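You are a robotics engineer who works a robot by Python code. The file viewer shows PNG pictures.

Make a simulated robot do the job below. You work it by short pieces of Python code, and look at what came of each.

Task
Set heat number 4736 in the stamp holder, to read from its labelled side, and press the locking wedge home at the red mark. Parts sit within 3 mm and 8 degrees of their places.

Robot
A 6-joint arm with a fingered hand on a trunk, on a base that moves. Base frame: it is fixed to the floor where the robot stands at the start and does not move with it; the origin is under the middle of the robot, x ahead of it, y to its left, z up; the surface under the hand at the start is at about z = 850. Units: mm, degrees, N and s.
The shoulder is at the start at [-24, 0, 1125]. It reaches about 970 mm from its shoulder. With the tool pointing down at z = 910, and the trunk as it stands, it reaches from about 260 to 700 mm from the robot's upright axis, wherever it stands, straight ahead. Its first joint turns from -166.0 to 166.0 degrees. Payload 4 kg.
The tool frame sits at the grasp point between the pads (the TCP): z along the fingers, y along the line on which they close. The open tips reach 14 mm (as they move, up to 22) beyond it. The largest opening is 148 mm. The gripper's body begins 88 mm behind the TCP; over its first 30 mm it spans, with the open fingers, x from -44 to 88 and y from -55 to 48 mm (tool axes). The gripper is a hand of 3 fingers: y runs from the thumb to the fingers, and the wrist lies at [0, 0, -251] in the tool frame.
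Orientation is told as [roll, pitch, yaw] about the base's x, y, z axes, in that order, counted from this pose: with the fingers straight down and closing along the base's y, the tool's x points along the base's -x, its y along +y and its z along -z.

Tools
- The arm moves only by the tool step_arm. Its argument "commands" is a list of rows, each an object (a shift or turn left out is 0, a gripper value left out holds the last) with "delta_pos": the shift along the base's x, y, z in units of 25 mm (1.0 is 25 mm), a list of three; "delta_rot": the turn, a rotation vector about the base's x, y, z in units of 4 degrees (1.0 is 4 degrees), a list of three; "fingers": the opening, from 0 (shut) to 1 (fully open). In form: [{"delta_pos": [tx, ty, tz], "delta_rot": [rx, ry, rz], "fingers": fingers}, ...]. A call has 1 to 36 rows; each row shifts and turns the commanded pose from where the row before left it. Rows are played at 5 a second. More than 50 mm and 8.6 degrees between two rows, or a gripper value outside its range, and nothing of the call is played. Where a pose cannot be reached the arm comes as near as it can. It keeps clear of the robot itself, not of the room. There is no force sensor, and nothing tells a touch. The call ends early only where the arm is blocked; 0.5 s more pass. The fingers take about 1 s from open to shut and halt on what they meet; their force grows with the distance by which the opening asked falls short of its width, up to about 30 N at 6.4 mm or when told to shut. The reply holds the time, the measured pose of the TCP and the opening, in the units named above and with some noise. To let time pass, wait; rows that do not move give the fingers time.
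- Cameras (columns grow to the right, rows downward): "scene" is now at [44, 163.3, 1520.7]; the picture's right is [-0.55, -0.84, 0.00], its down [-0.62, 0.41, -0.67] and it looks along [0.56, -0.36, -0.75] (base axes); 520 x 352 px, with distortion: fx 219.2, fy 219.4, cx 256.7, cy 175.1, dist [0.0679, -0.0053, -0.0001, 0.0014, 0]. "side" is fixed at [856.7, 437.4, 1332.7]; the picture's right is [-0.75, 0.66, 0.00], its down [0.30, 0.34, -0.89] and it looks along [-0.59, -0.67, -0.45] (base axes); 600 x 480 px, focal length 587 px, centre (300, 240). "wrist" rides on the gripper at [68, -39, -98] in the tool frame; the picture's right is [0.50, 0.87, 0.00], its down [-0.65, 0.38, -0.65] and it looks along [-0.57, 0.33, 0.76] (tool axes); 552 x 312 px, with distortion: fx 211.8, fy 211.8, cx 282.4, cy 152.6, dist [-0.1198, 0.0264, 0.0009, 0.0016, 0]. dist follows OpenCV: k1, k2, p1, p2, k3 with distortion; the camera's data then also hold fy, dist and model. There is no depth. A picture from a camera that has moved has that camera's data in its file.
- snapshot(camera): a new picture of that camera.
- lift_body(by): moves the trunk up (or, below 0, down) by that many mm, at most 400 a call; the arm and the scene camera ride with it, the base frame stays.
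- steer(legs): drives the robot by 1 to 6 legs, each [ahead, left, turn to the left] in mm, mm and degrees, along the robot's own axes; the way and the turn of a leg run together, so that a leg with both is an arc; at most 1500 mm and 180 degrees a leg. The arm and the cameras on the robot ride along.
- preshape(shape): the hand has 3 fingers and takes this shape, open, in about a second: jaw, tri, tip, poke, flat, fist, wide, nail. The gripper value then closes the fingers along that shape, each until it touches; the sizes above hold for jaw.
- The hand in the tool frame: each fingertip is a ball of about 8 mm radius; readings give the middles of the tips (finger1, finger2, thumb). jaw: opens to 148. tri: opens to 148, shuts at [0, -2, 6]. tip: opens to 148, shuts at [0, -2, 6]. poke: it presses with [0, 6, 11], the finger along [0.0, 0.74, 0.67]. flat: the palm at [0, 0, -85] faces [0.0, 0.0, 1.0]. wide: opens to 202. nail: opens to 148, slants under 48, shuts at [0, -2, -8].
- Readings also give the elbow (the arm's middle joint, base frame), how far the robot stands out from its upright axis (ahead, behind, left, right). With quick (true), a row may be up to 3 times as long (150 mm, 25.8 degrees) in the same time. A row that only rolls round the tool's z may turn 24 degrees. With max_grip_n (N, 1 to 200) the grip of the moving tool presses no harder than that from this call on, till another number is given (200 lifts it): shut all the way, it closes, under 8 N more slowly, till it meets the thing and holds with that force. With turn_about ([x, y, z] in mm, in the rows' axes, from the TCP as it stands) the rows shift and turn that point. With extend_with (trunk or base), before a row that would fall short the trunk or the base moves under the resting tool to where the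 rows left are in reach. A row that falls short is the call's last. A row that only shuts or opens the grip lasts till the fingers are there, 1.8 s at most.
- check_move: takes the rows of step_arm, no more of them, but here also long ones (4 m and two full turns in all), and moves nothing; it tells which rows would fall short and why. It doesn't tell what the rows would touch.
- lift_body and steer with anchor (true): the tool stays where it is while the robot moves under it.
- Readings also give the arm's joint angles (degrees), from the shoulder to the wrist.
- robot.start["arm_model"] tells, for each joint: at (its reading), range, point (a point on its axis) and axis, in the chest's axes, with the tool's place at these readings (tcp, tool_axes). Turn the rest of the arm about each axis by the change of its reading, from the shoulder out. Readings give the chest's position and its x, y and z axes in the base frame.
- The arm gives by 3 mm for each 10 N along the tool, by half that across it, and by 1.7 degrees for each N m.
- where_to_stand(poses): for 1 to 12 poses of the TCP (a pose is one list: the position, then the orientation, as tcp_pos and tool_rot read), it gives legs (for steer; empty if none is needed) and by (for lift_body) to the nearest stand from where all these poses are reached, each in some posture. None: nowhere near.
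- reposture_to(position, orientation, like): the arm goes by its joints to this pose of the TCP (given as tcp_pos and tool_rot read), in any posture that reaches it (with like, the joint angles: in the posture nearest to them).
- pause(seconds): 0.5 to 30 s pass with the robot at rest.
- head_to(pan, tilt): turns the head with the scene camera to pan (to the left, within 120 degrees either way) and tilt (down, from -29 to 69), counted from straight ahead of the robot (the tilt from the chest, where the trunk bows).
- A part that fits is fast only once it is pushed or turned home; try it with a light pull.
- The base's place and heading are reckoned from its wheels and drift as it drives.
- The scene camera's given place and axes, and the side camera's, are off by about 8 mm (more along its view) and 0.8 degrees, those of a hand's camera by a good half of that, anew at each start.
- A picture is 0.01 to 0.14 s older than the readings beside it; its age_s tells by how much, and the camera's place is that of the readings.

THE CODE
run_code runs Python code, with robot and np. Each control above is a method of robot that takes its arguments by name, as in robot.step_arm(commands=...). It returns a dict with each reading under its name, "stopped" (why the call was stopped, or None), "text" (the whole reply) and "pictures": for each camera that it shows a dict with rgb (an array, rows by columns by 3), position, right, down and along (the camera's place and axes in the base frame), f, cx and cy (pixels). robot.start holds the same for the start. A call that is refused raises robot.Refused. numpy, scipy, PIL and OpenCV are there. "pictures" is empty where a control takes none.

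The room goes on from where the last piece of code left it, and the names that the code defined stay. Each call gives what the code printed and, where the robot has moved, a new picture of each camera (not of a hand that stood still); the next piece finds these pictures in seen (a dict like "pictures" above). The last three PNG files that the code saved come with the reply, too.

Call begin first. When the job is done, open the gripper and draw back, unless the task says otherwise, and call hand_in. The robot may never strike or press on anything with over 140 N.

Request:
begin()

```text
The code runs in /workdir/runs/start0.
clock: 0.0
tcp_pos: [327.7, -312.6, 1137.2]
tool_rot: [0.0, 0.0, 0.1]
grip_width: 148.1
shape: jaw
fingertips: [[70.0, 41.5, 6.4], [-70.4, 41.0, 6.1], [0.1, -82.3, 5.6]]
joint angles: [44.8, 9.6, 0.0, 96.0, 5.8, 69.0, -136.6]
elbow: [94.8, -74.6, 1476.5]
trunk travel left (down, up): [-275.0, 42.0]
robot x, y, heading: [-0.7, -1.7, 0.2]
stands out: [411.0, 278.0, 359.0, 403.0]
chest position: [-55.0, 0.1, 1130.3]
chest axes: [[0.9912, 0.0, -0.1322], [0.0, 1.0, 0.0], [0.1322, 0.0, 0.9912]]
head pan, tilt: [-33.1, 48.2]
at 0 s; pictures: scene, wrist, side
```

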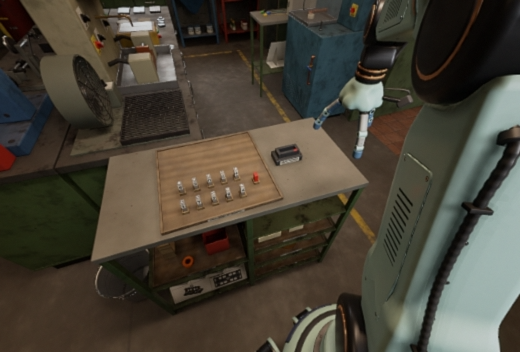

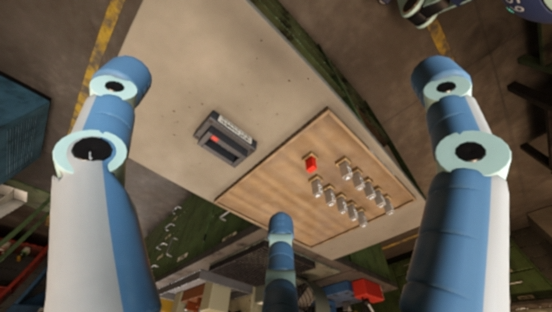

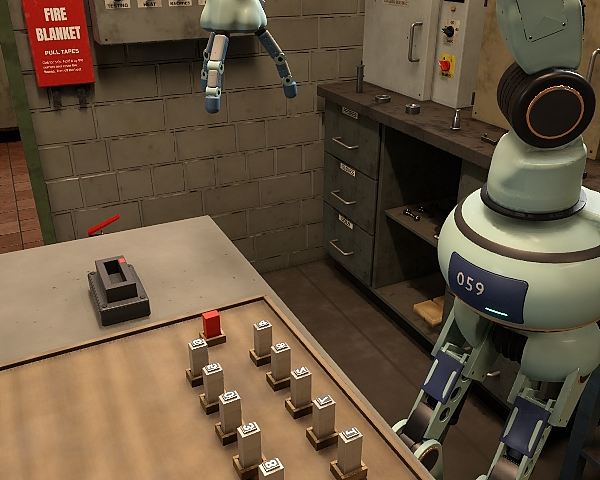

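```python
import cv2, numpy as np
from PIL import Image
st=robot.start
print({k:v for k,v in st.items() if k not in('pictures','text')})
for n,p in st['pictures'].items():
    print(n,{k:v for k,v in p.items() if k!='rgb'})
def crop(img,box,s,name):
    im=Image.fromarray(img).crop(box); im=im.resize((im.width*s,im.height*s),Image.BICUBIC); im.save(name)
crop(st['pictures']['side']['rgb'],(60,230,400,480),4,'a.png')
crop(st['pictures']['wrist']['rgb'],(180,90,420,250),5,'b.png')
crop(st['pictures']['scene']['rgb'],(150,120,330,240),6,'c.png')
```

```text
{'stopped': None, 'clock': 0.0, 'tcp_pos': [327.7, -312.6, 1137.2], 'tool_rot': [0.0, 0.0, 0.1], 'grip_width': 148.1, 'shape': 'jaw', 'fingertips': [[70.0, 41.5, 6.4], [-70.4, 41.0, 6.1], [0.1, -82.3, 5.6]], 'joint angles': [44.8, 9.6, 0.0, 96.0, 5.8, 69.0, -136.6], 'elbow': [94.8, -74.6, 1476.5], 'trunk travel left (down, up)': [-275.0, 42.0], 'robot x, y, heading': [-0.7, -1.7, 0.2], 'stands out': [411.0, 278.0, 359.0, 403.0], 'chest position': [-55.0, 0.1, 1130.3], 'chest axes': [[0.9912, 0.0, -0.1322], [0.0, 1.0, 0.0], [0.1322, 0.0, 0.9912]], 'head pan, tilt': [-33.1, 48.2], 'arm_model': {'at': [44.77, 9.64, 0.0, 95.98, 5.75, 69.03, -136.59], 'range': [[-164.0, 164.0], [-84.0, 118.0], [0.0, 0.0], [2.0, 147.0], [-164.0, 164.0], [-115.0, 115.0], [-172.0, 172.0]], 'point': [[30.0, 0.0, -167.5], [30.0, 0.0, 0.0], [43.4, -13.3, 110.7], [101.1, -70.6, 362.7], [184.0, -152.8, 369.6], [344.7, -312.2, 306.3], [354.0, -312.2, 236.9]], 'axis': [[0.0, 0.0, -1.0], [0.7042, 0.71, 0.0], [0.0, 0.0, 0.0], [0.7042, 0.71, 0.0], [0.6837, -0.6782, -0.2693], [0.7199, 0.6874, 0.0965], [0.133, 0.0, -0.9911]], 'slides': [False, False, False, False, False, False, False], 'tcp': [378.0, -312.2, 57.8], 'tool_axes': [[-0.9911, -0.0002, -0.133],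 [-0.0002, 1.0, -0.0001], [0.133, 0.0, -0.9911]]}}
scene {'position': array([  44. ,  163.3, 1520.7]), 'right': array([-0.5456, -0.838 ,  0.    ]), 'down': array([-0.6247,  0.4068, -0.6665]), 'along': array([ 0.5586, -0.3637, -0.7455]), 'f': 219.2, 'cx': 256.7, 'cy': 175.1, 'fy': 219.4, 'dist': array([ 0.0679, -0.0053, -0.0001,  0.0014,  0.    ]), 'model': 'radial', 'age_s': 0.043}
wrist {'position': array([ 259.8, -351.3, 1236.3]), 'right': array([-5.002e-01,  8.659e-01,  2.000e-04]), 'down': array([0.6555, 0.3786, 0.6534]), 'along': array([ 0.5657,  0.3269, -0.757 ]), 'f': 211.8, 'cx': 282.4, 'cy': 152.6, 'fy': 211.8, 'dist': array([-0.1198,  0.0264,  0.0009,  0.0016,  0.    ]), 'model': 'radial', 'age_s': 0.019}
side {'position': array([ 856.7,  437.4, 1332.7]), 'right': array([-0.75  ,  0.6614,  0.    ]), 'down': array([ 0.2967,  0.3364, -0.8938]), 'along': array([-0.5912, -0.6703, -0.4486]), 'f': 586.7, 'cx': 300.0, 'cy': 240.0, 'age_s': 0.12}
at 0 s; pictures: a.png, b.png, c.png
```

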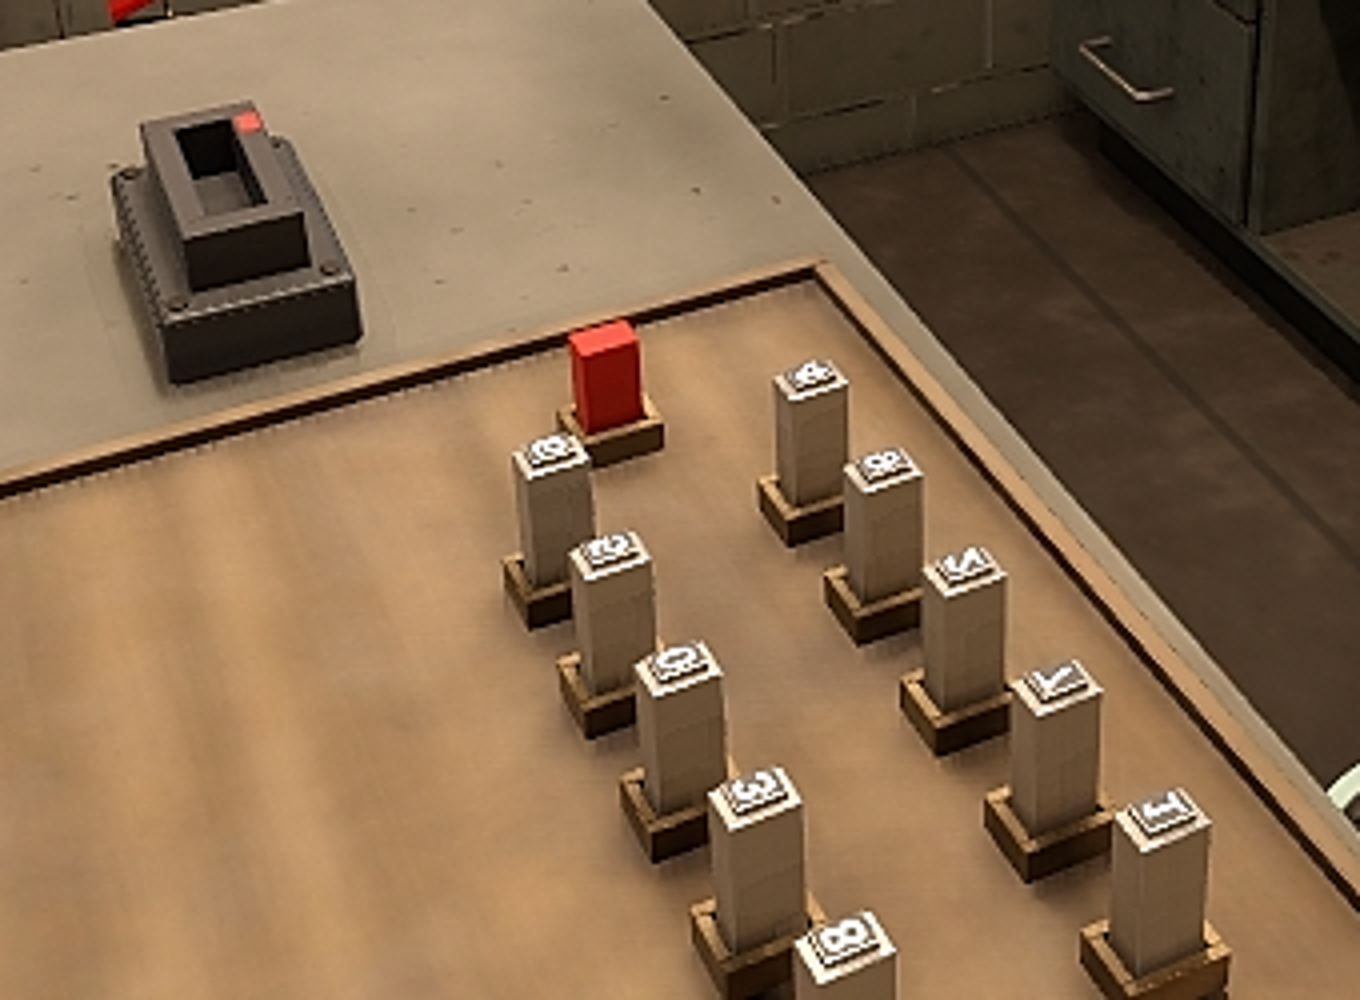

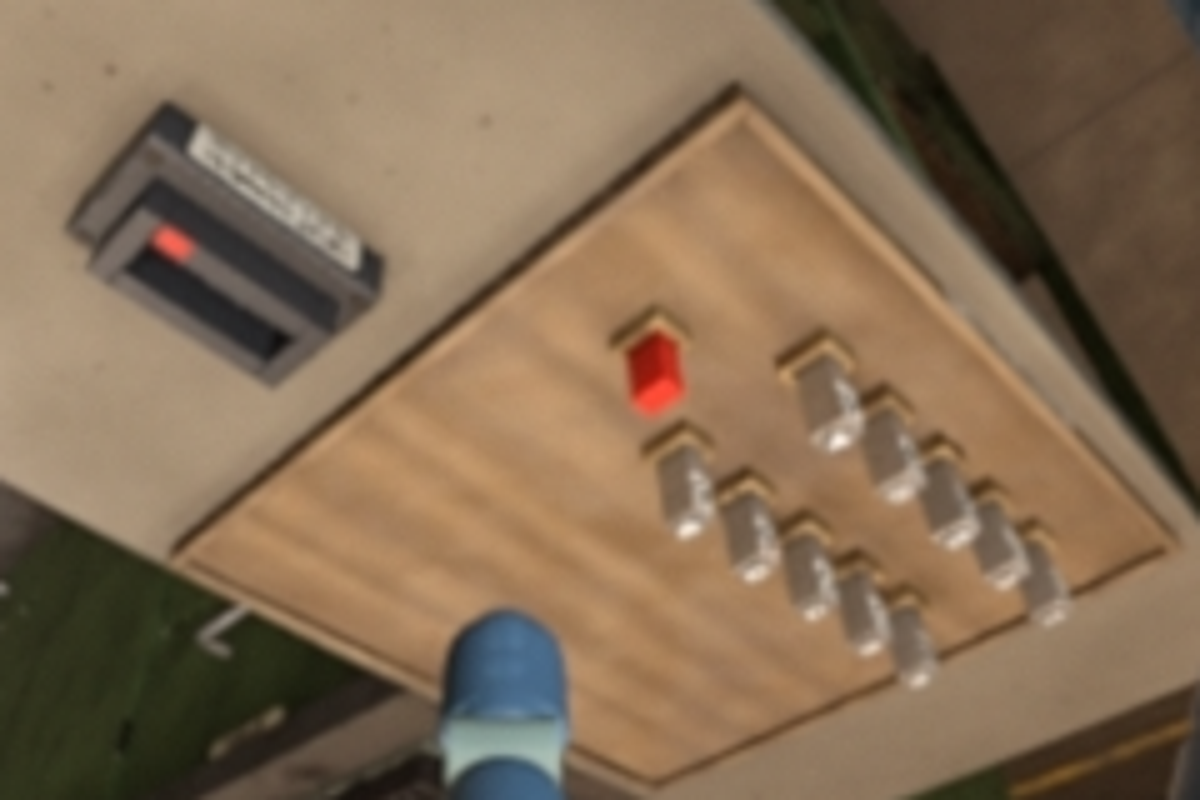

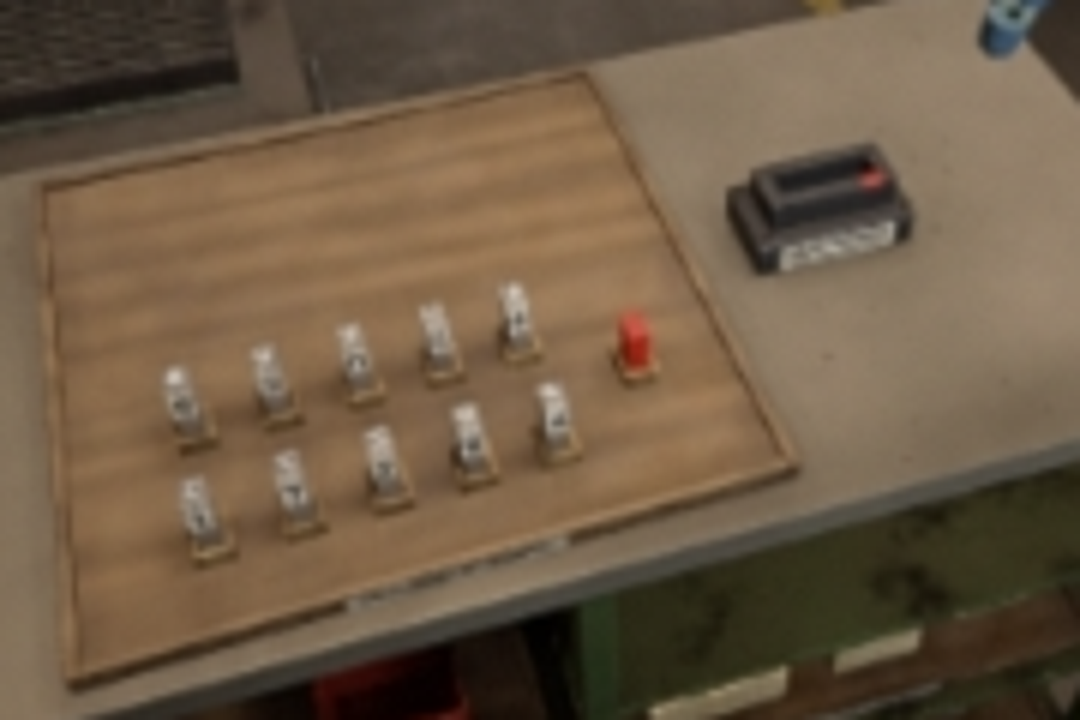

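```python
from scipy.spatial.transform import Rotation as Rot
from scipy.optimize import least_squares
def K(p): return np.array([[p['f'],0,p['cx']],[0,p.get('fy',p['f']),p['cy']],[0,0,1.]])
def D(p): return np.array(p.get('dist',np.zeros(5)),float)
def Rc(p):
    M=np.array([p['right'],p['down'],p['along']],float); u,s,vt=np.linalg.svd(M); return u@vt
def ray(p,u,v):
    n=cv2.undistortPointsIter(np.array([[[u,v]]],float),K(p),D(p),None,None,(3,100,1e-9))[0,0]
    d=Rc(p).T@np.array([n[0],n[1],1]); return np.array(p['position'],float),d/np.linalg.norm(d)
def proj(p,X):
    X=np.atleast_2d(np.array(X,float)); Y=(Rc(p)@(X-p['position']).T).T
    return cv2.projectPoints(Y,np.zeros(3),np.zeros(3),K(p),D(p))[0][:,0]
def onz(p,u,v,z):
    o,d=ray(p,u,v); return o+d*(z-o[2])/d[2]
def tri(obs):
    A=np.zeros((3,3));b=np.zeros(3)
    for p,u,v in obs:
        o,d=ray(p,u,v);M=np.eye(3)-np.outer(d,d);A+=M;b+=M@o
    X=np.linalg.solve(A,b)
    return X,[np.round(proj(p,X)[0]-[u,v],1) for p,u,v in obs]
P0=st['pictures']
def S(x,y): return (P0['side'],60+(x+.5)/4-.5,230+(y+.5)/4-.5)
def W(x,y): return (P0['wrist'],180+(x+.5)/5-.5,90+(y+.5)/5-.5)
def C(x,y): return (P0['scene'],150+(x+.5)/6-.5,120+(y+.5)/6-.5)
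np.set_printoptions(precision=1,suppress=True)
print('redmark',tri([S(248,122),W(172,243),C(870,178)]))
print('wedge top',tri([S(603,332),W(657,398),C(633,318)]))
print('4 top',tri([S(810,375),W(835,437),C(550,390)]))
print('1 top',tri([S(1162,810),W(1050,613),C(192,487)]))
print('back-right top',tri([S(550,452),W(690,523),C(513,290)]))
print('back-left top',tri([S(845,937),W(917,675),C(176,376)]))
print('tray corner',tri([S(822,262),W(737,88),C(798,465)]))
```

```text
redmark (array([ 539.3, -344.4,  903.8]), [array([-2.8, -3.2]), array([ 0.6, -1.5]), array([-0.8,  0.8])])
wedge top (array([ 516.8, -131.5,  904.6]), [array([-2.3, -4.1]), array([-0.8, -0.8]), array([-1.3,  1.3])])
4 top (array([489.1, -54.8, 914.4]), [array([-1.9, -4.1]), array([-0.9, -1.1]), array([-1.4,  1. ])])
1 top (array([538.4, 147.1, 915. ]), [array([-2.1, -5.7]), array([-1.4, -1.1]), array([-2. ,  0.9])])
back-right top (array([571.5, -75.5, 914.5]), [array([-2.2, -4.9]), array([-1., -1.]), array([-1.5,  1.2])])
back-left top (array([620.9, 126.6, 915.1]), [array([-2.4, -6. ]), array([-1. , -1.1]), array([-1.9,  0.8])])
tray corner (array([ 392.9, -173.3,  859.6]), [array([-1.8, -2.9]), array([-0.8, -0.4]), array([-1. ,  1.3])])
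at 0 s; pictures: none, as the robot has not moved
```

```python
def show(r):
    print({k:r[k] for k in ('clock','tcp_pos','tool_rot','grip_width','fingertips','stopped') if k in r})
for sh in ['jaw','tip','nail']:
    r=robot.preshape(shape=sh); print(sh)
    for f in [0.5,0.3,0.2,0.12,0.06,0]:
        r=robot.step_arm(commands=[{'fingers':f}]); print(f,r['grip_width'],r['fingertips'],r['tcp_pos'])
print(r['text'])
```

```text
jaw
0.5 72.8 [[37.5, 21.8, 6.7], [-37.3, 22.2, 6.1], [0.2, -44.2, 5.3]] [327.7, -312.6, 1137.2]
0.3 43.8 [[26.5, 15.0, 5.3], [-25.9, 15.2, 5.6], [-0.6, -30.4, 6.9]] [327.7, -312.6, 1137.3]
0.2 27.8 [[16.4, 8.8, 5.0], [-15.3, 9.6, 4.7], [-0.1, -21.2, 5.9]] [327.7, -312.6, 1137.2]
0.12 17.0 [[8.5, 4.1, 2.8], [-7.7, 3.8, 2.9], [0.3, -11.8, 3.6]] [327.7, -312.6, 1137.2]
0.06 7.7 [[8.0, 4.2, 4.4], [-8.4, 4.3, 5.3], [0.4, -9.5, 5.4]] [327.7, -312.6, 1137.2]
0 0.0 [[4.6, 3.3, 5.4], [-4.7, 2.0, 4.7], [0.3, -4.5, 4.9]] [327.7, -312.6, 1137.3]
tip
0.5 73.8 [[38.1, 21.8, 6.0], [-37.5, 22.3, 5.8], [-0.3, -45.3, 5.4]] [327.7, -312.6, 1137.3]
0.3 44.9 [[24.5, 15.0, 5.4], [-25.0, 15.5, 6.2], [-0.4, -29.7, 5.3]] [327.7, -312.6, 1137.2]
0.2 27.9 [[19.3, 10.2, 5.8], [-18.7, 9.6, 5.9], [0.5, -22.5, 6.0]] [327.7, -312.6, 1137.2]
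0.12 17.5 [[14.0, 8.5, 6.2], [-14.4, 7.8, 6.2], [-0.2, -17.2, 5.7]] [327.7, -312.6, 1137.2]
0.06 8.4 [[9.2, 5.1, 4.8], [-9.4, 5.2, 6.0], [-0.7, -11.3, 5.4]] [327.7, -312.6, 1137.2]
0 0.0 [[5.3, 3.6, 6.4], [-5.8, 3.7, 6.2], [0.3, -4.9, 5.2]] [327.7, -312.6, 1137.3]
nail
0.5 72.6 [[37.7, 21.3, 6.7], [-37.8, 21.9, 6.3], [-0.2, -44.9, 6.0]] [327.7, -312.6, 1137.2]
0.3 42.8 [[25.1, 15.3, -8.6], [-25.5, 14.6, -7.3], [0.6, -30.2, -9.3]] [327.7, -312.6, 1137.2]
0.2 27.4 [[15.4, 9.4, -9.9], [-16.2, 8.7, -9.7], [0.3, -20.5, -9.0]] [327.7, -312.6, 1137.2]
0.12 16.5 [[13.2, 8.0, -7.8], [-14.3, 7.6, -8.4], [0.0, -16.8, -8.5]] [327.7, -312.6, 1137.2]
0.06 7.0 [[10.4, 6.0, -8.5], [-9.7, 5.8, -7.4], [-0.2, -12.0, -8.3]] [327.7, -312.6, 1137.2]
0 0.2 [[5.0, 3.2, -8.5], [-6.6, 4.0, -8.3], [-0.4, -4.5, -8.5]] [327.7, -312.6, 1137.2]
clock: 25.6
tcp_pos: [327.7, -312.6, 1137.2]
tool_rot: [0.0, 0.0, 0.1]
grip_width: 0.2
shape: nail
fingertips: [[5.0, 3.2, -8.5], [-6.6, 4.0, -8.3], [-0.4, -4.5, -8.5]]
joint angles: [44.8, 9.6, 0.0, 96.0, 5.8, 69.0, -136.6]
elbow: [94.8, -74.6, 1476.5]
joints allow a turn about the tool's z of: [310.0, -30.0]
trunk travel left (down, up): [-275.0, 42.0]
robot x, y, heading: [-0.7, -1.7, 0.2]
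stands out: [386.0, 278.0, 359.0, 374.0]
chest position: [-55.0, 0.1, 1130.3]
chest axes: [[0.9912, 0.0, -0.1322], [0.0, 1.0, 0.0], [0.1322, 0.0, 0.9912]]
head pan, tilt: [-33.1, 48.2]
at 26 s; pictures: scene, wrist, side
```

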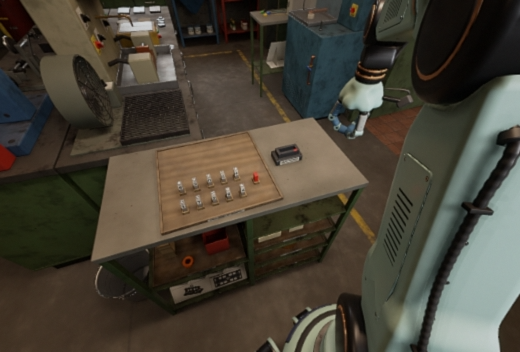

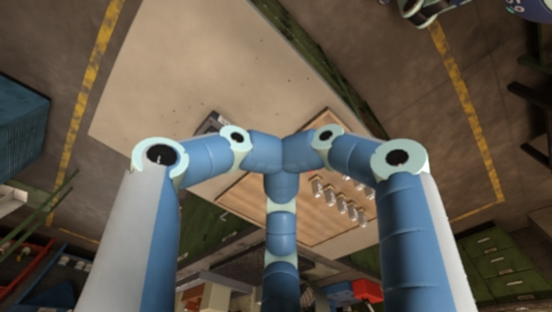

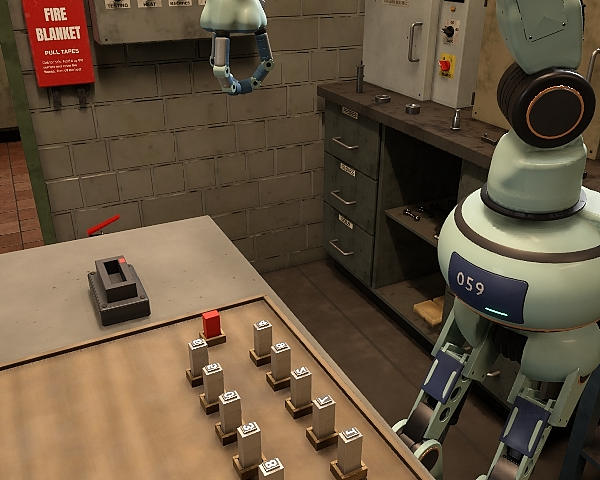

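```python
R0=np.diag([-1.,1,-1])
def RM(rpy): return Rot.from_euler('xyz',rpy,degrees=True).as_matrix()@R0
def RPY(R): return Rot.from_matrix(R@R0).as_euler('xyz',degrees=True)
last=r
cmd={'p':np.array(r['tcp_pos'],float),'R':RM(r['tool_rot'])}
def rows_to(p,R,step=30,rstep=7,fingers=None,p0=None,Rs=None):
    p0=cmd['p'] if p0 is None else p0; Rs=cmd['R'] if Rs is None else Rs
    dp=np.array(p,float)-p0; rv=Rot.from_matrix(R@Rs.T).as_rotvec(degrees=True)
    n=max(1,int(np.ceil(max(np.linalg.norm(dp)/step,np.linalg.norm(rv)/rstep))))
    rows=[{'delta_pos':(dp/n/25).tolist(),'delta_rot':(rv/n/4).tolist()} for i in range(n)]
    if fingers is not None:
        for x in rows: x['fingers']=fingers
    return rows
def go(p=None,rpy=None,step=30,rstep=7,fingers=None,R=None,quiet=False,**kw):
    global last
    p=cmd['p'].copy() if p is None else np.array(p,float)
    if R is None: R=cmd['R'] if rpy is None else RM(rpy)
    rows=rows_to(p,R,step,rstep,fingers)
    for i in range(0,len(rows),36):
        last=robot.step_arm(commands=rows[i:i+36],**kw)
        if last['stopped']:
            print('STOPPED',last['stopped'],last['text']); cmd['p']=np.array(last['tcp_pos'],float); cmd['R']=RM(last['tool_rot']); raise RuntimeError('stopped')
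    cmd['p']=p;cmd['R']=R
    if not quiet: print('cmd',p,RPY(R),'meas',last['tcp_pos'],last['tool_rot'],'grip',last['grip_width'])
    return last
def grip(f,n=1,**kw):
    global last
    last=robot.step_arm(commands=[{'fingers':f}]*n,**kw); print('grip',f,last['grip_width'],last['fingertips'],last['tcp_pos'],last['tool_rot']); return last
def snap(c='wrist'):
    r=robot.snapshot(camera=c); return r['pictures'][c]
def save(p,name,box=None,s=3,rot=False):
    im=Image.fromarray(p['rgb'])
    if box: im=im.crop(box)
    im=im.resize((im.width*s,im.height*s),Image.BICUBIC)
    if rot: im=im.rotate(180)
    im.save(name)
robot.preshape(shape='tip')
go([470,-305,1000],[0,0,-43.7])
pA=snap(); save(pA,'a.png',s=3,rot=True)
print(last['text'])
```

```text
cmd [ 470. -305. 1000.] [  0.    0.  -43.7] meas [470.4, -304.1, 999.2] [-0.1, 0.0, -44.0] grip 146.8
clock: 28.4
tcp_pos: [470.4, -304.1, 999.2]
tool_rot: [-0.1, 0.0, -44.0]
grip_width: 146.8
shape: tip
fingertips: [[70.8, 41.2, 5.4], [-71.7, 41.0, 6.0], [-0.5, -82.1, 5.9]]
joint angles: [32.7, 32.4, 0.0, 82.0, 4.6, 59.3, -80.8]
elbow: [206.8, -127.5, 1390.8]
joints allow a turn about the tool's z of: [250.0, -90.0]
trunk travel left (down, up): [-275.0, 42.0]
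robot x, y, heading: [-0.7, -1.7, 0.2]
stands out: [560.0, 278.0, 359.0, 376.0]
chest position: [-55.0, 0.1, 1130.3]
chest axes: [[0.9912, 0.0, -0.1321], [0.0, 1.0, 0.0], [0.1321, 0.0, 0.9912]]
head pan, tilt: [-33.1, 48.2]
at 28 s; pictures: scene, wrist, side, a.png
```

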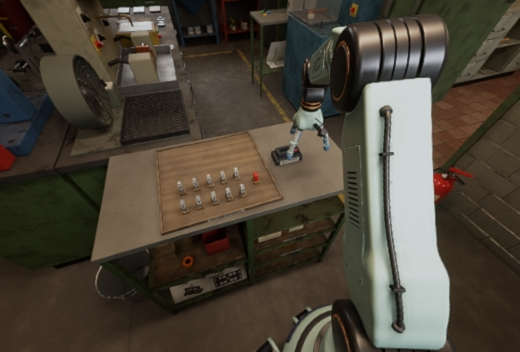

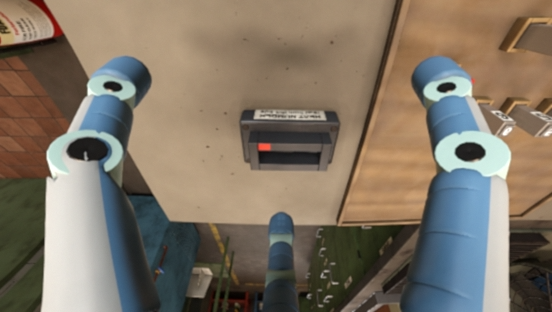

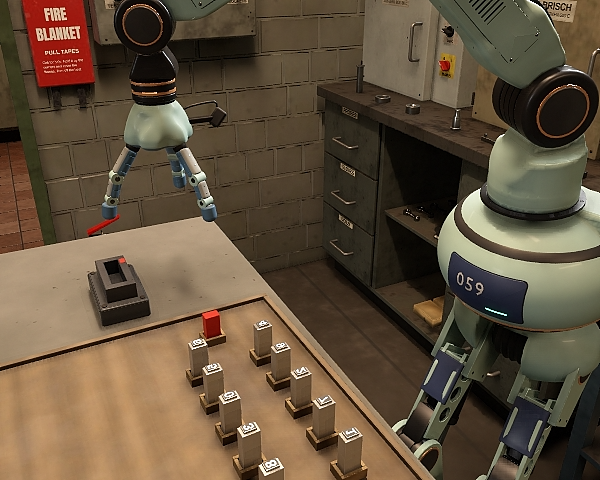

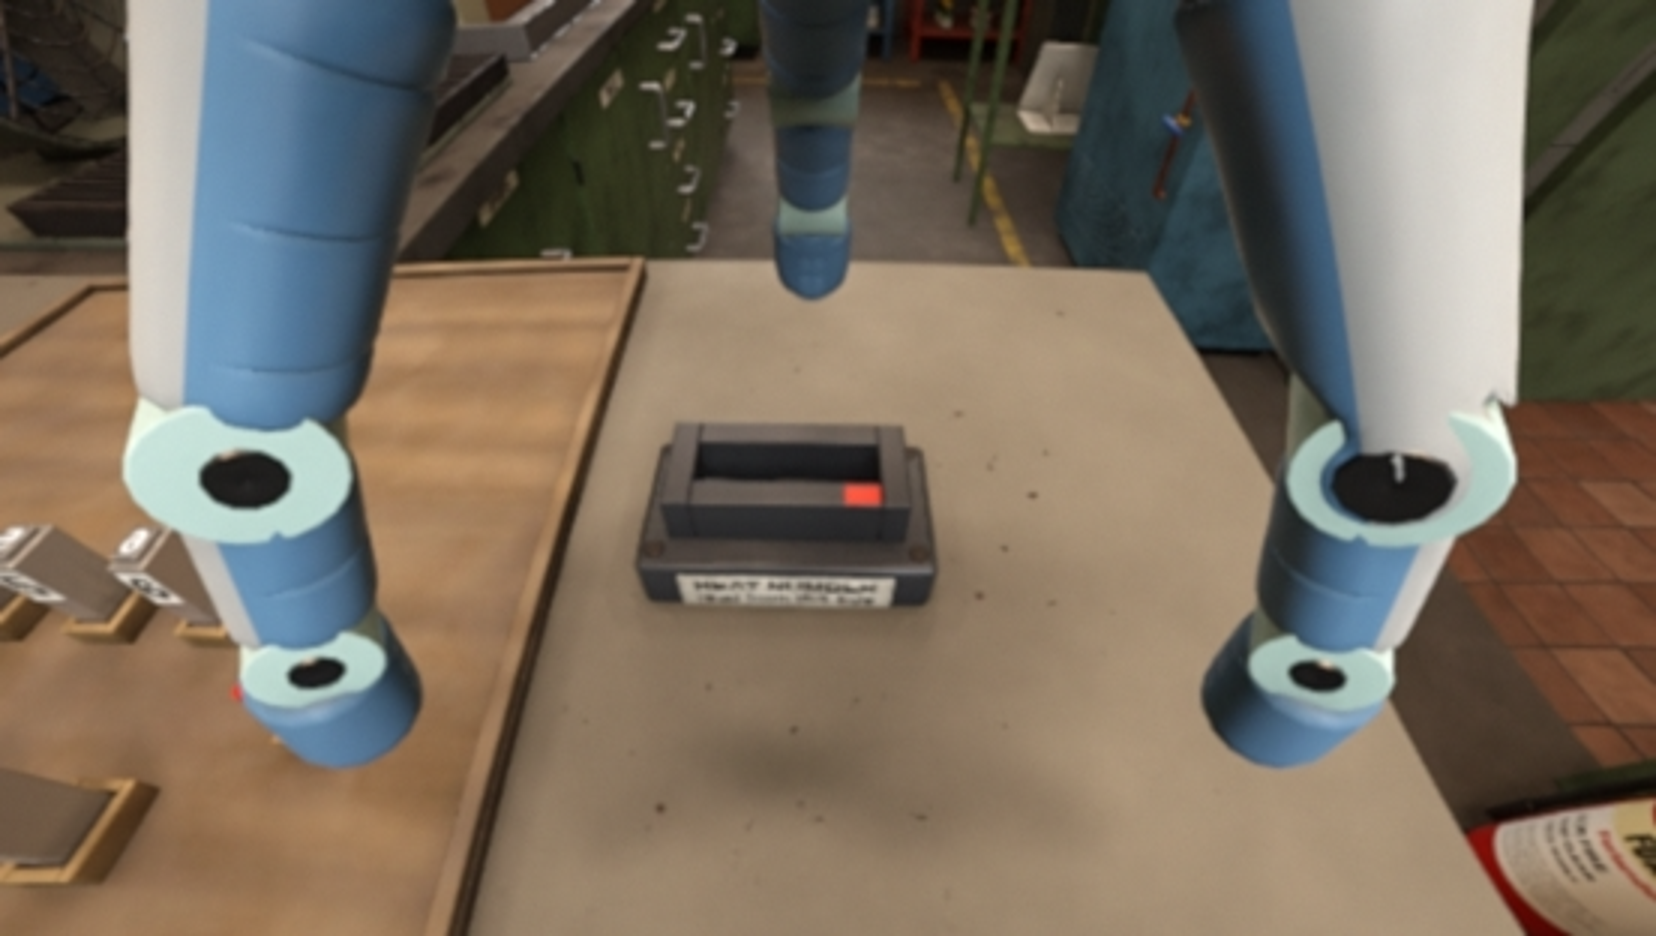

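```python
views={}
def view(name,c='wrist'):
    r=robot.snapshot(camera=c); p=r['pictures'][c]
    p['tcp']=np.array(r.get('tcp_pos',last['tcp_pos']),float); p['rpy']=np.array(r.get('tool_rot',last['tool_rot']),float); p['tips']=r.get('fingertips')
    views[name]=p; return p
pA['tcp']=np.array(last['tcp_pos']);pA['rpy']=np.array(last['tool_rot']);views['A']=pA
print(robot.snapshot(camera='wrist').keys())
go([500,-307,940],[0,0,-43.7]); view('B')
save(views['B'],'a.png',box=(170,70,400,240),s=6,rot=True)
go([575,-325,950],[0,0,-43.7]); view('C')
save(views['C'],'b.png',box=(170,20,400,190),s=6,rot=True)
```

```text
dict_keys(['stopped', 'text', 'taken', 'pictures'])
cmd [ 500. -307.  940.] [  0.    0.  -43.7] meas [500.0, -307.2, 939.2] [-0.1, -0.1, -43.8] grip 146.8
cmd [ 575. -325.  950.] [  0.    0.  -43.7] meas [575.9, -323.4, 947.9] [-0.2, 0.0, -43.8] grip 146.8
at 31 s; pictures: scene, wrist, side, a.png, b.png
```

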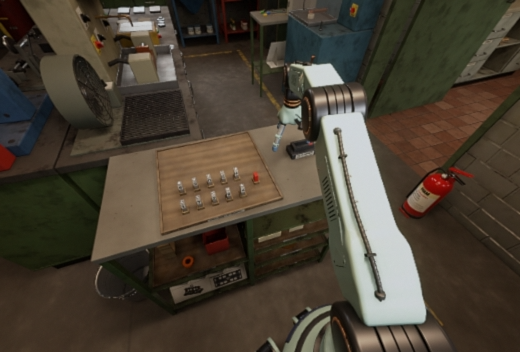

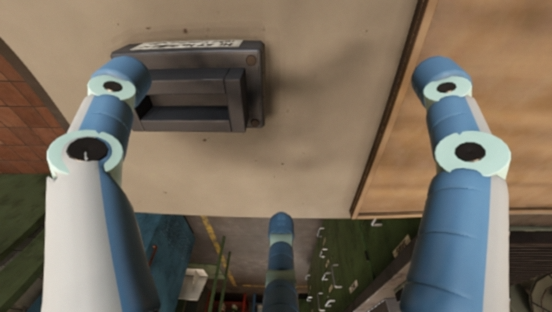

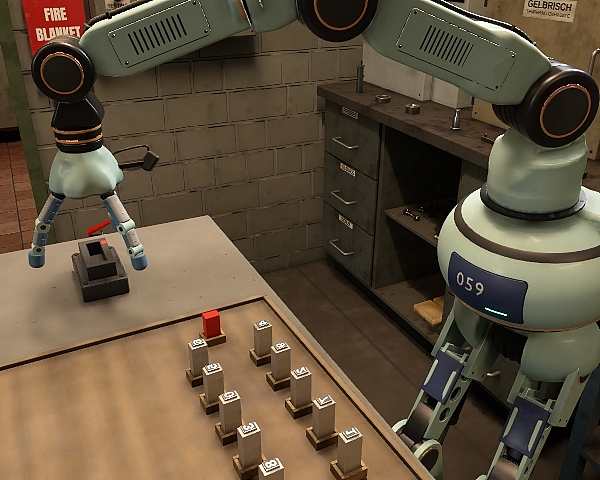

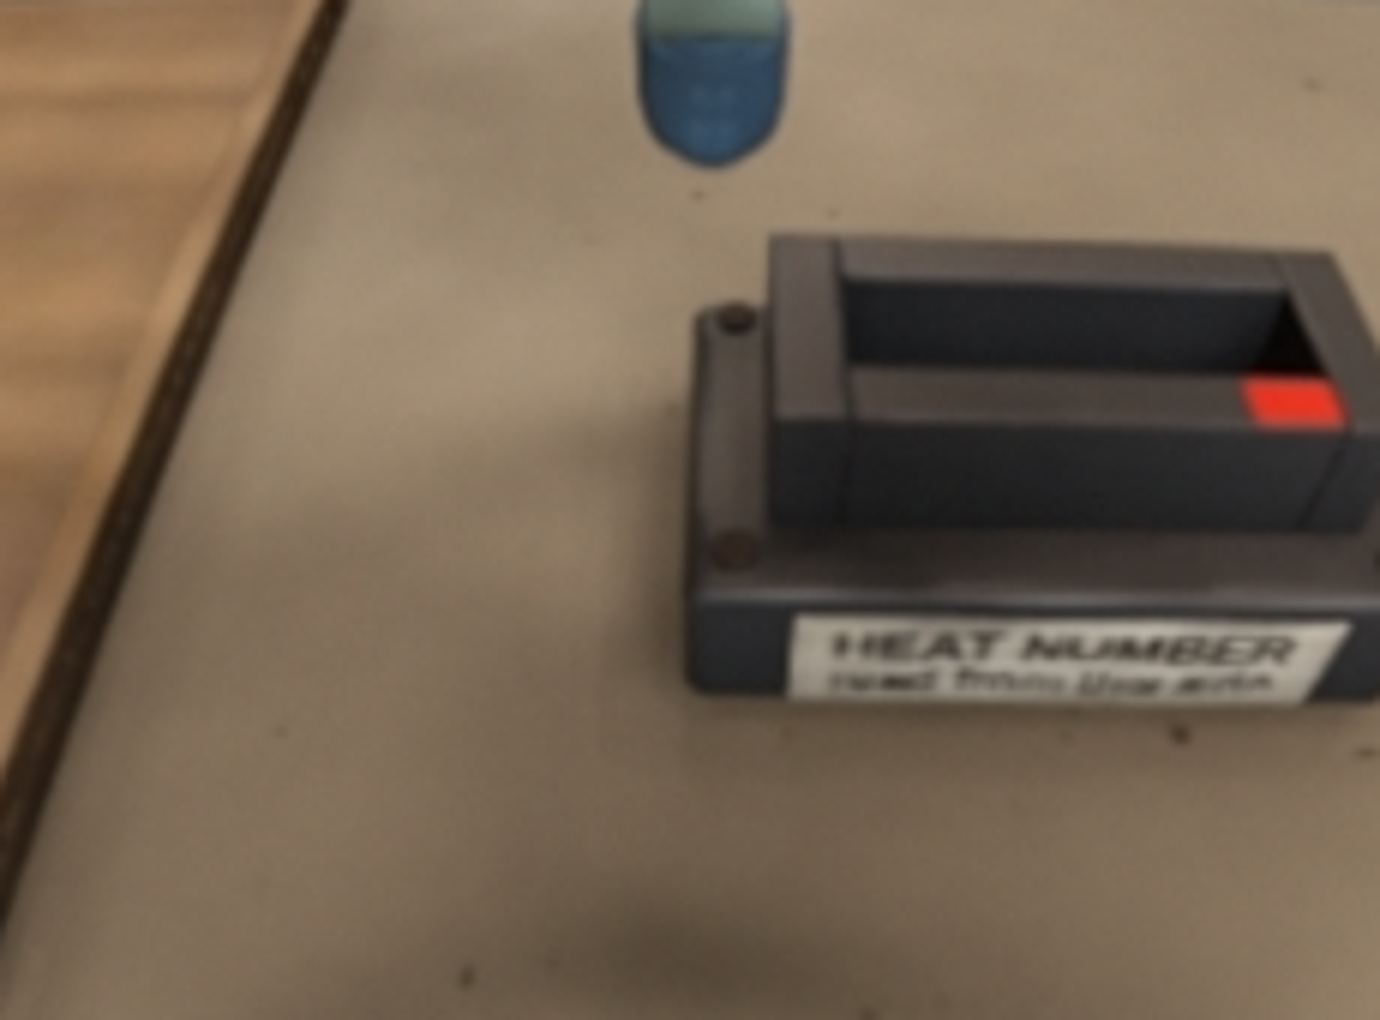

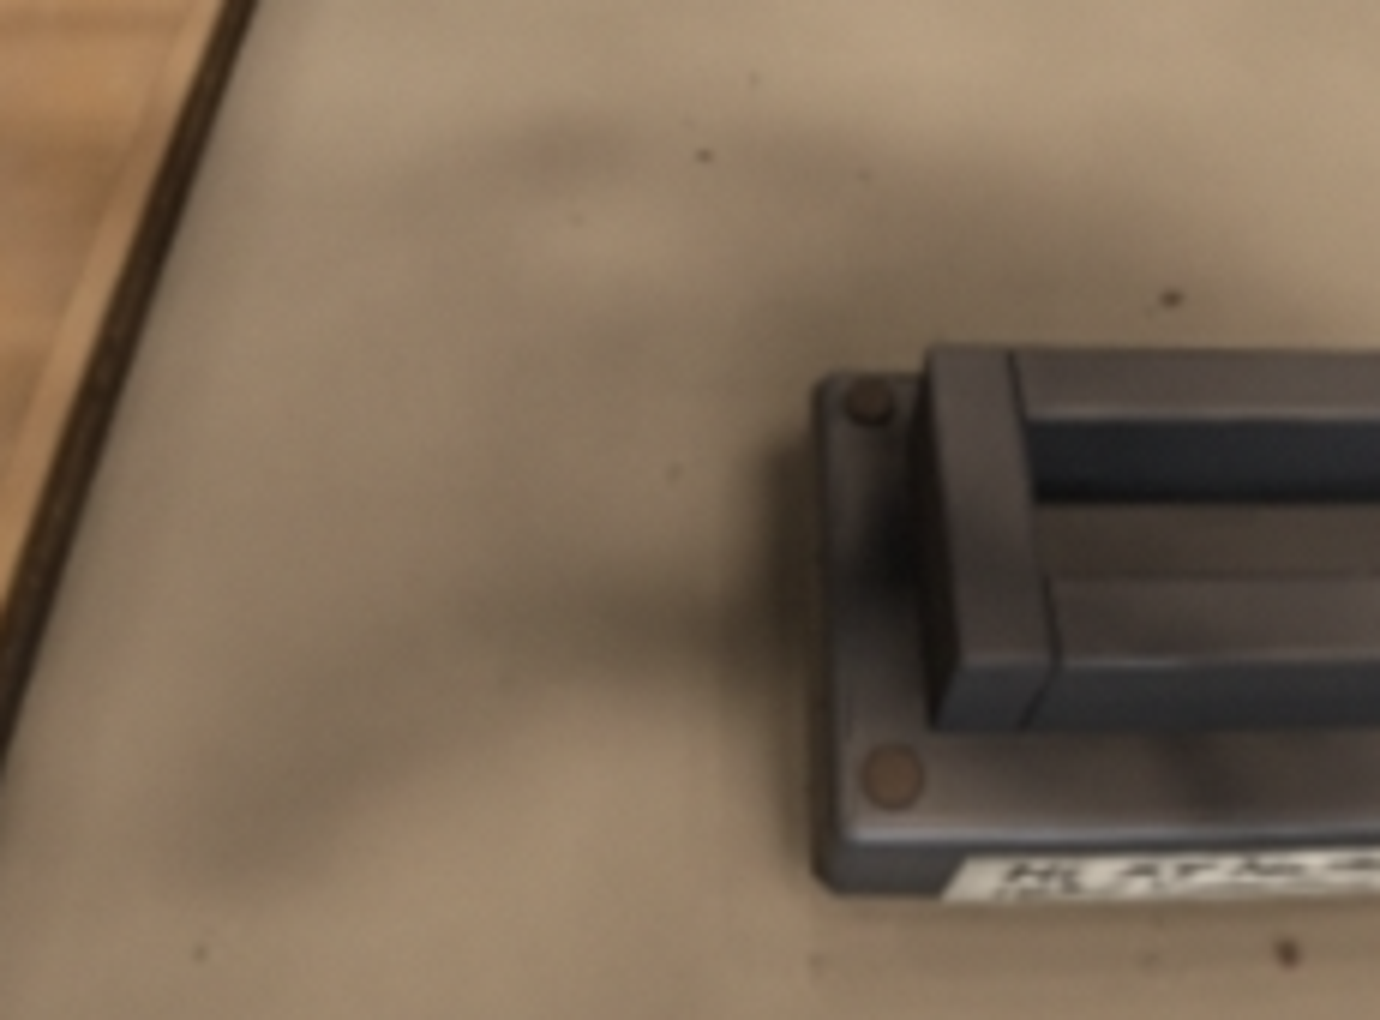

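```python
s1=seen['side']
go([575,-325,1000]); go([470,-305,1000]); view('A2')
s2=snap('side'); robot.pause(seconds=5); s3=snap('side'); view('A3')
im=np.hstack([x['rgb'][220:340,50:180] for x in (P0['side'],s1,s2,s3)])
Image.fromarray(im).resize((im.shape[1]*3,im.shape[0]*3),Image.BICUBIC).save('a.png')
im=np.vstack([views[k]['rgb'][60:220,140:420][::-1,::-1] for k in ('A','A3')])
Image.fromarray(im).resize((im.shape[1]*4,im.shape[0]*4),Image.BICUBIC).save('b.png')
for k in ('A','B','C','A2','A3'):
    p=views[k]; g=p['rgb'].astype(int); m=(g[...,0]>200)&(g[...,1]<110)&(g[...,2]<90); m[:, 400:]=0; m[:,:130]=0
    ys,xs=np.nonzero(m)
    if len(xs): print(k,len(xs),xs.mean(),ys.mean(),onz(p,xs.mean(),ys.mean(),900))
```

```text
cmd [ 575. -325. 1000.] [  0.    0.  -43.7] meas [574.2, -324.3, 1000.2] [-0.1, -0.2, -43.8] grip 146.8
cmd [ 470. -305. 1000.] [  0.    0.  -43.7] meas [470.8, -303.9, 999.1] [0.0, -0.3, -43.8] grip 146.8
A 61 264.0655737704918 146.45901639344262 [ 543.3 -346.3  900. ]
B 67 183.955223880597 172.3582089552239 [ 540.2 -413.9  900. ]
A2 48 198.25 153.85416666666666 [ 537.7 -430.2  900. ]
A3 46 198.67391304347825 153.93478260869566 [ 536.6 -428.4  900. ]
at 38 s; pictures: scene, wrist, side, a.png, b.png
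```

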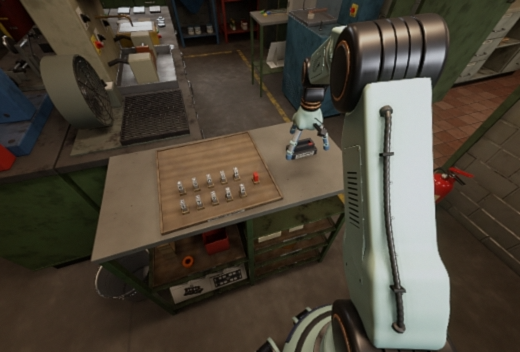

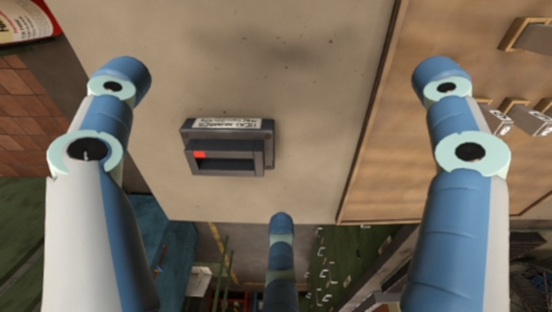

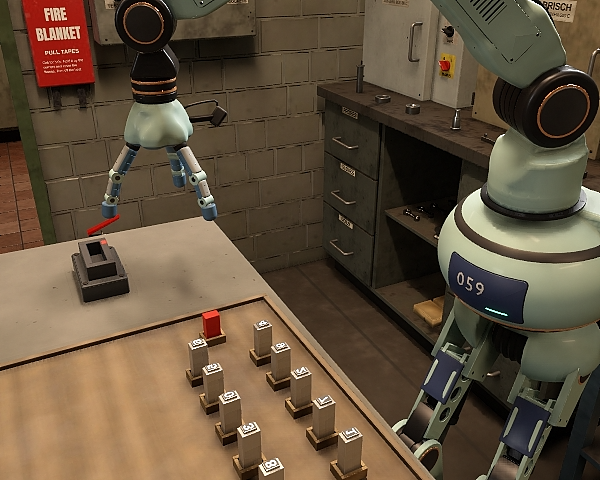

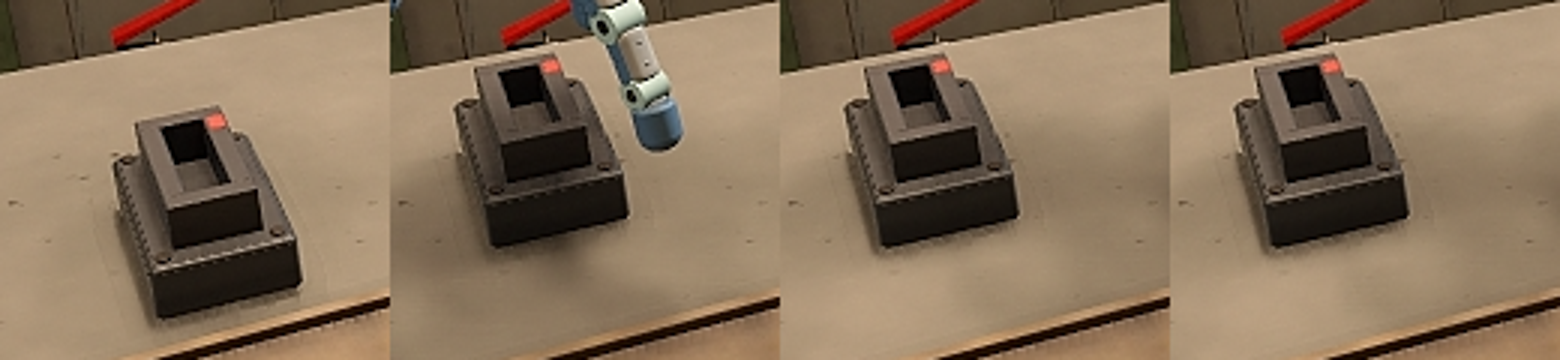

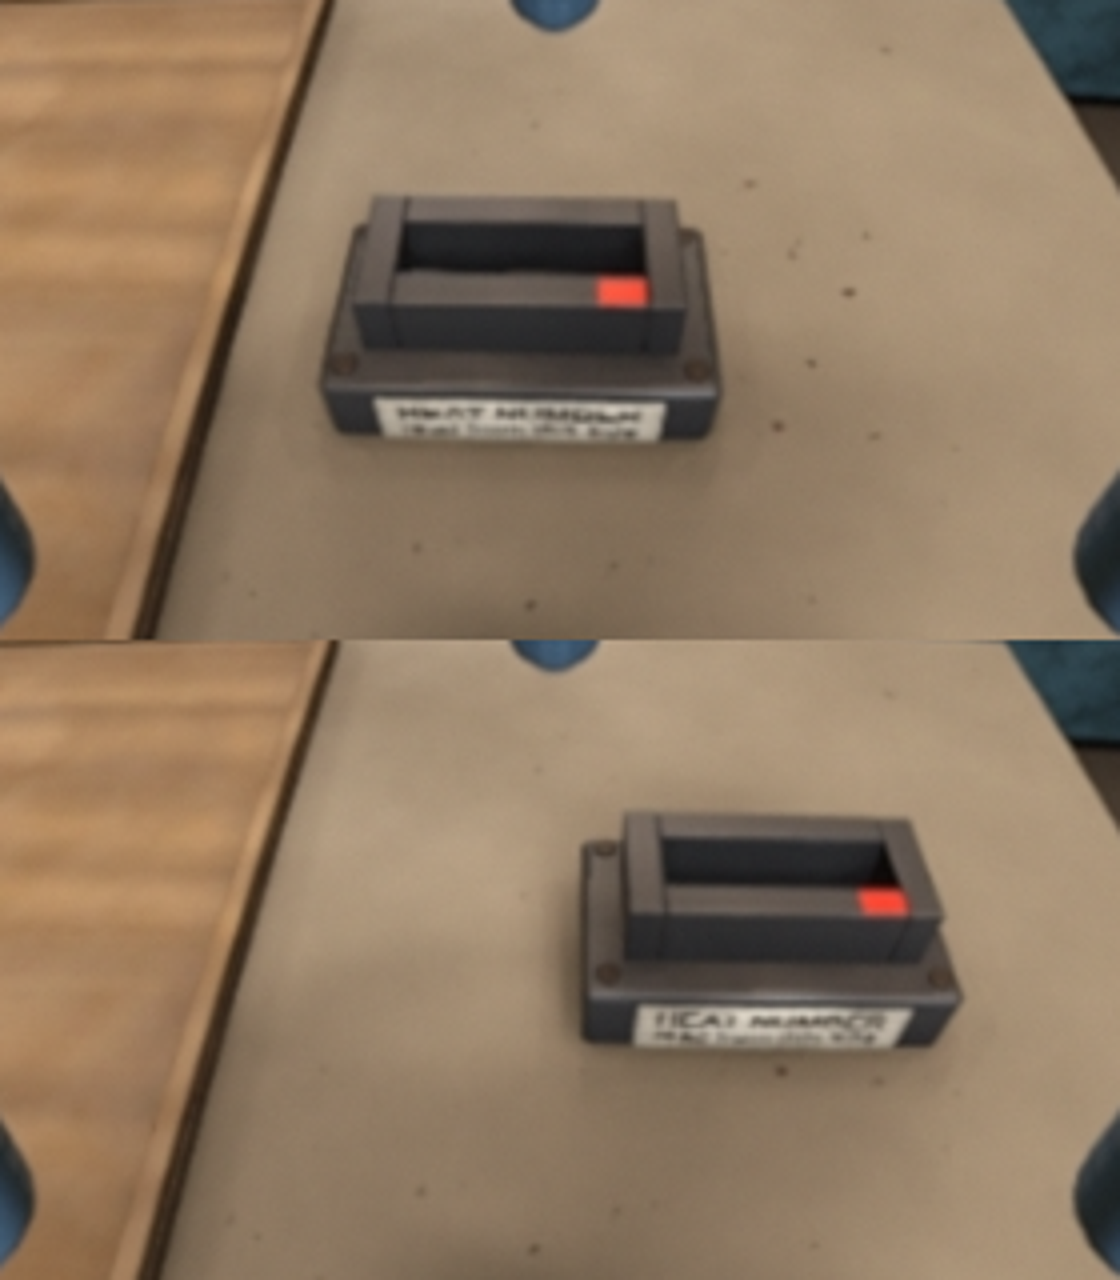

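```python
for tgt in ([560,-404,925],[555,-440,925],[610,76,910],[600,-440,1000]):
    rr=robot.check_move(commands=rows_to(tgt,RM([0,0,-13.7]),step=100,rstep=20)); print(tgt,rr['text'])
print(robot.where_to_stand(poses=[[560,-404,925,0,0,-13.7],[555,-440,925,0,0,-13.7],[610,76,910,0,0,-13.7],[489,-55,910,0,0,-13.7],[610,-460,1000,0,0,-13.7]])['text'])
r=robot.head_to(pan=0,tilt=69); save(r['pictures']['scene'],'a.png',s=2)
r=robot.head_to(pan=-80,tilt=69); save(r['pictures']['scene'],'b.png',s=2)
r=robot.head_to(pan=80,tilt=69); save(r['pictures']['scene'],'c.png',s=2)
r=robot.head_to(pan=-25,tilt=48)
```

```text
[560, -404, 925] every row is in reach
fingertips at the last pose, as now bent (base frame): [[501.0, -347.0, 918.0], [639.0, -381.0, 918.0], [541.0, -483.0, 918.0]]
[555, -440, 925] would fall short: row 2 (row 2: the arm is stretched; short by 6.0 mm and 1.0 degrees; no clear posture reaches the last pose from here; it does with the base 100.0 mm ahead and 0.0 to the left; it does with the tool turned by [-4.0, -15.0, 0.0] degrees about the base axes; with extend_with the robot looks for a place from which the rows are in reach)
fingertips at the last pose, as now bent (base frame): [[496.0, -383.0, 918.0], [634.0, -417.0, 918.0], [536.0, -519.0, 918.0]]
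[610, 76, 910] every row is in reach
fingertips at the last pose, as now bent (base frame): [[551.0, 133.0, 903.0], [689.0, 99.0, 903.0], [591.0, -3.0, 903.0]]
[600, -440, 1000] would fall short: row 2 (row 2: the arm is stretched; short by 52.0 mm and 9.0 degrees; no clear posture reaches the last pose from here; it does with the base 200.0 mm ahead and 0.0 to the left; it does with the tool turned by [-7.0, -29.0, 0.0] degrees about the base axes; with extend_with the robot looks for a place from which the rows are in reach)
fingertips at the last pose, as now bent (base frame): [[541.0, -383.0, 993.0], [679.0, -417.0, 993.0], [581.0, -519.0, 993.0]]
legs: [[75.0, -150.0, 0.0]]
by: 0.0
Traceback (most recent call last):
  File "code7", line 5, in <module>
    r=robot.head_to(pan=0,tilt=69); save(r['pictures']['scene'],'a.png',s=2)
                                         ~~~~~~~~~~~~~^^^^^^^^^
KeyError: 'scene'
at 39 s; pictures: scene, wrist, side
```

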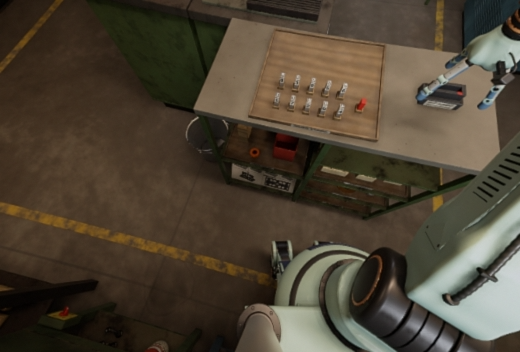

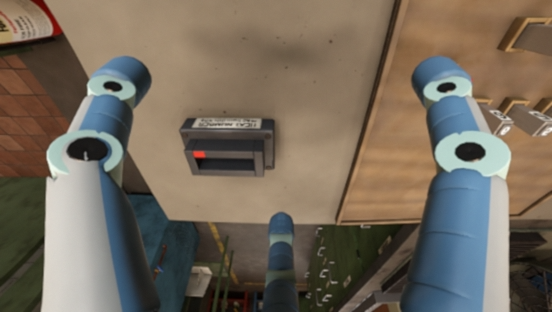

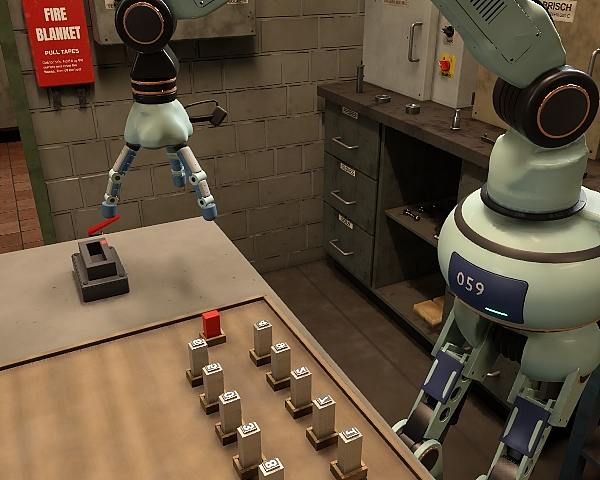

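```python
p=seen['scene']
print('wheel L front',onz(p,281,241,100),onz(p,281,241,300),'wheel R',onz(p,322,241,100),onz(p,322,241,300))
print('table feet',onz(p,228,184,0),onz(p,364,218,0))
print('table edge',onz(p,194,113,850),onz(p,470,173,850))
robot.head_to(pan=-80,tilt=69); save(snap('scene'),'b.png',s=2)
robot.head_to(pan=-25,tilt=48)
go([450,-300,1050])
```

```text
wheel L front [142.6  62.5 100. ] [126.7  83.7 300. ] wheel R [ 144.4 -184.4  100. ] [ 128.2 -127.8  300. ]
table feet [541.9 415.8   0. ] [ 302.5 -506.2    0. ]
table edge [514.3 429.1 850. ] [ 287.1 -428.2  850. ]
cmd [ 450. -300. 1050.] [  0.    0.  -43.7] meas [451.7, -299.0, 1048.7] [0.0, -0.2, -43.8] grip 146.8
at 43 s; pictures: scene, wrist, side, b.png
```

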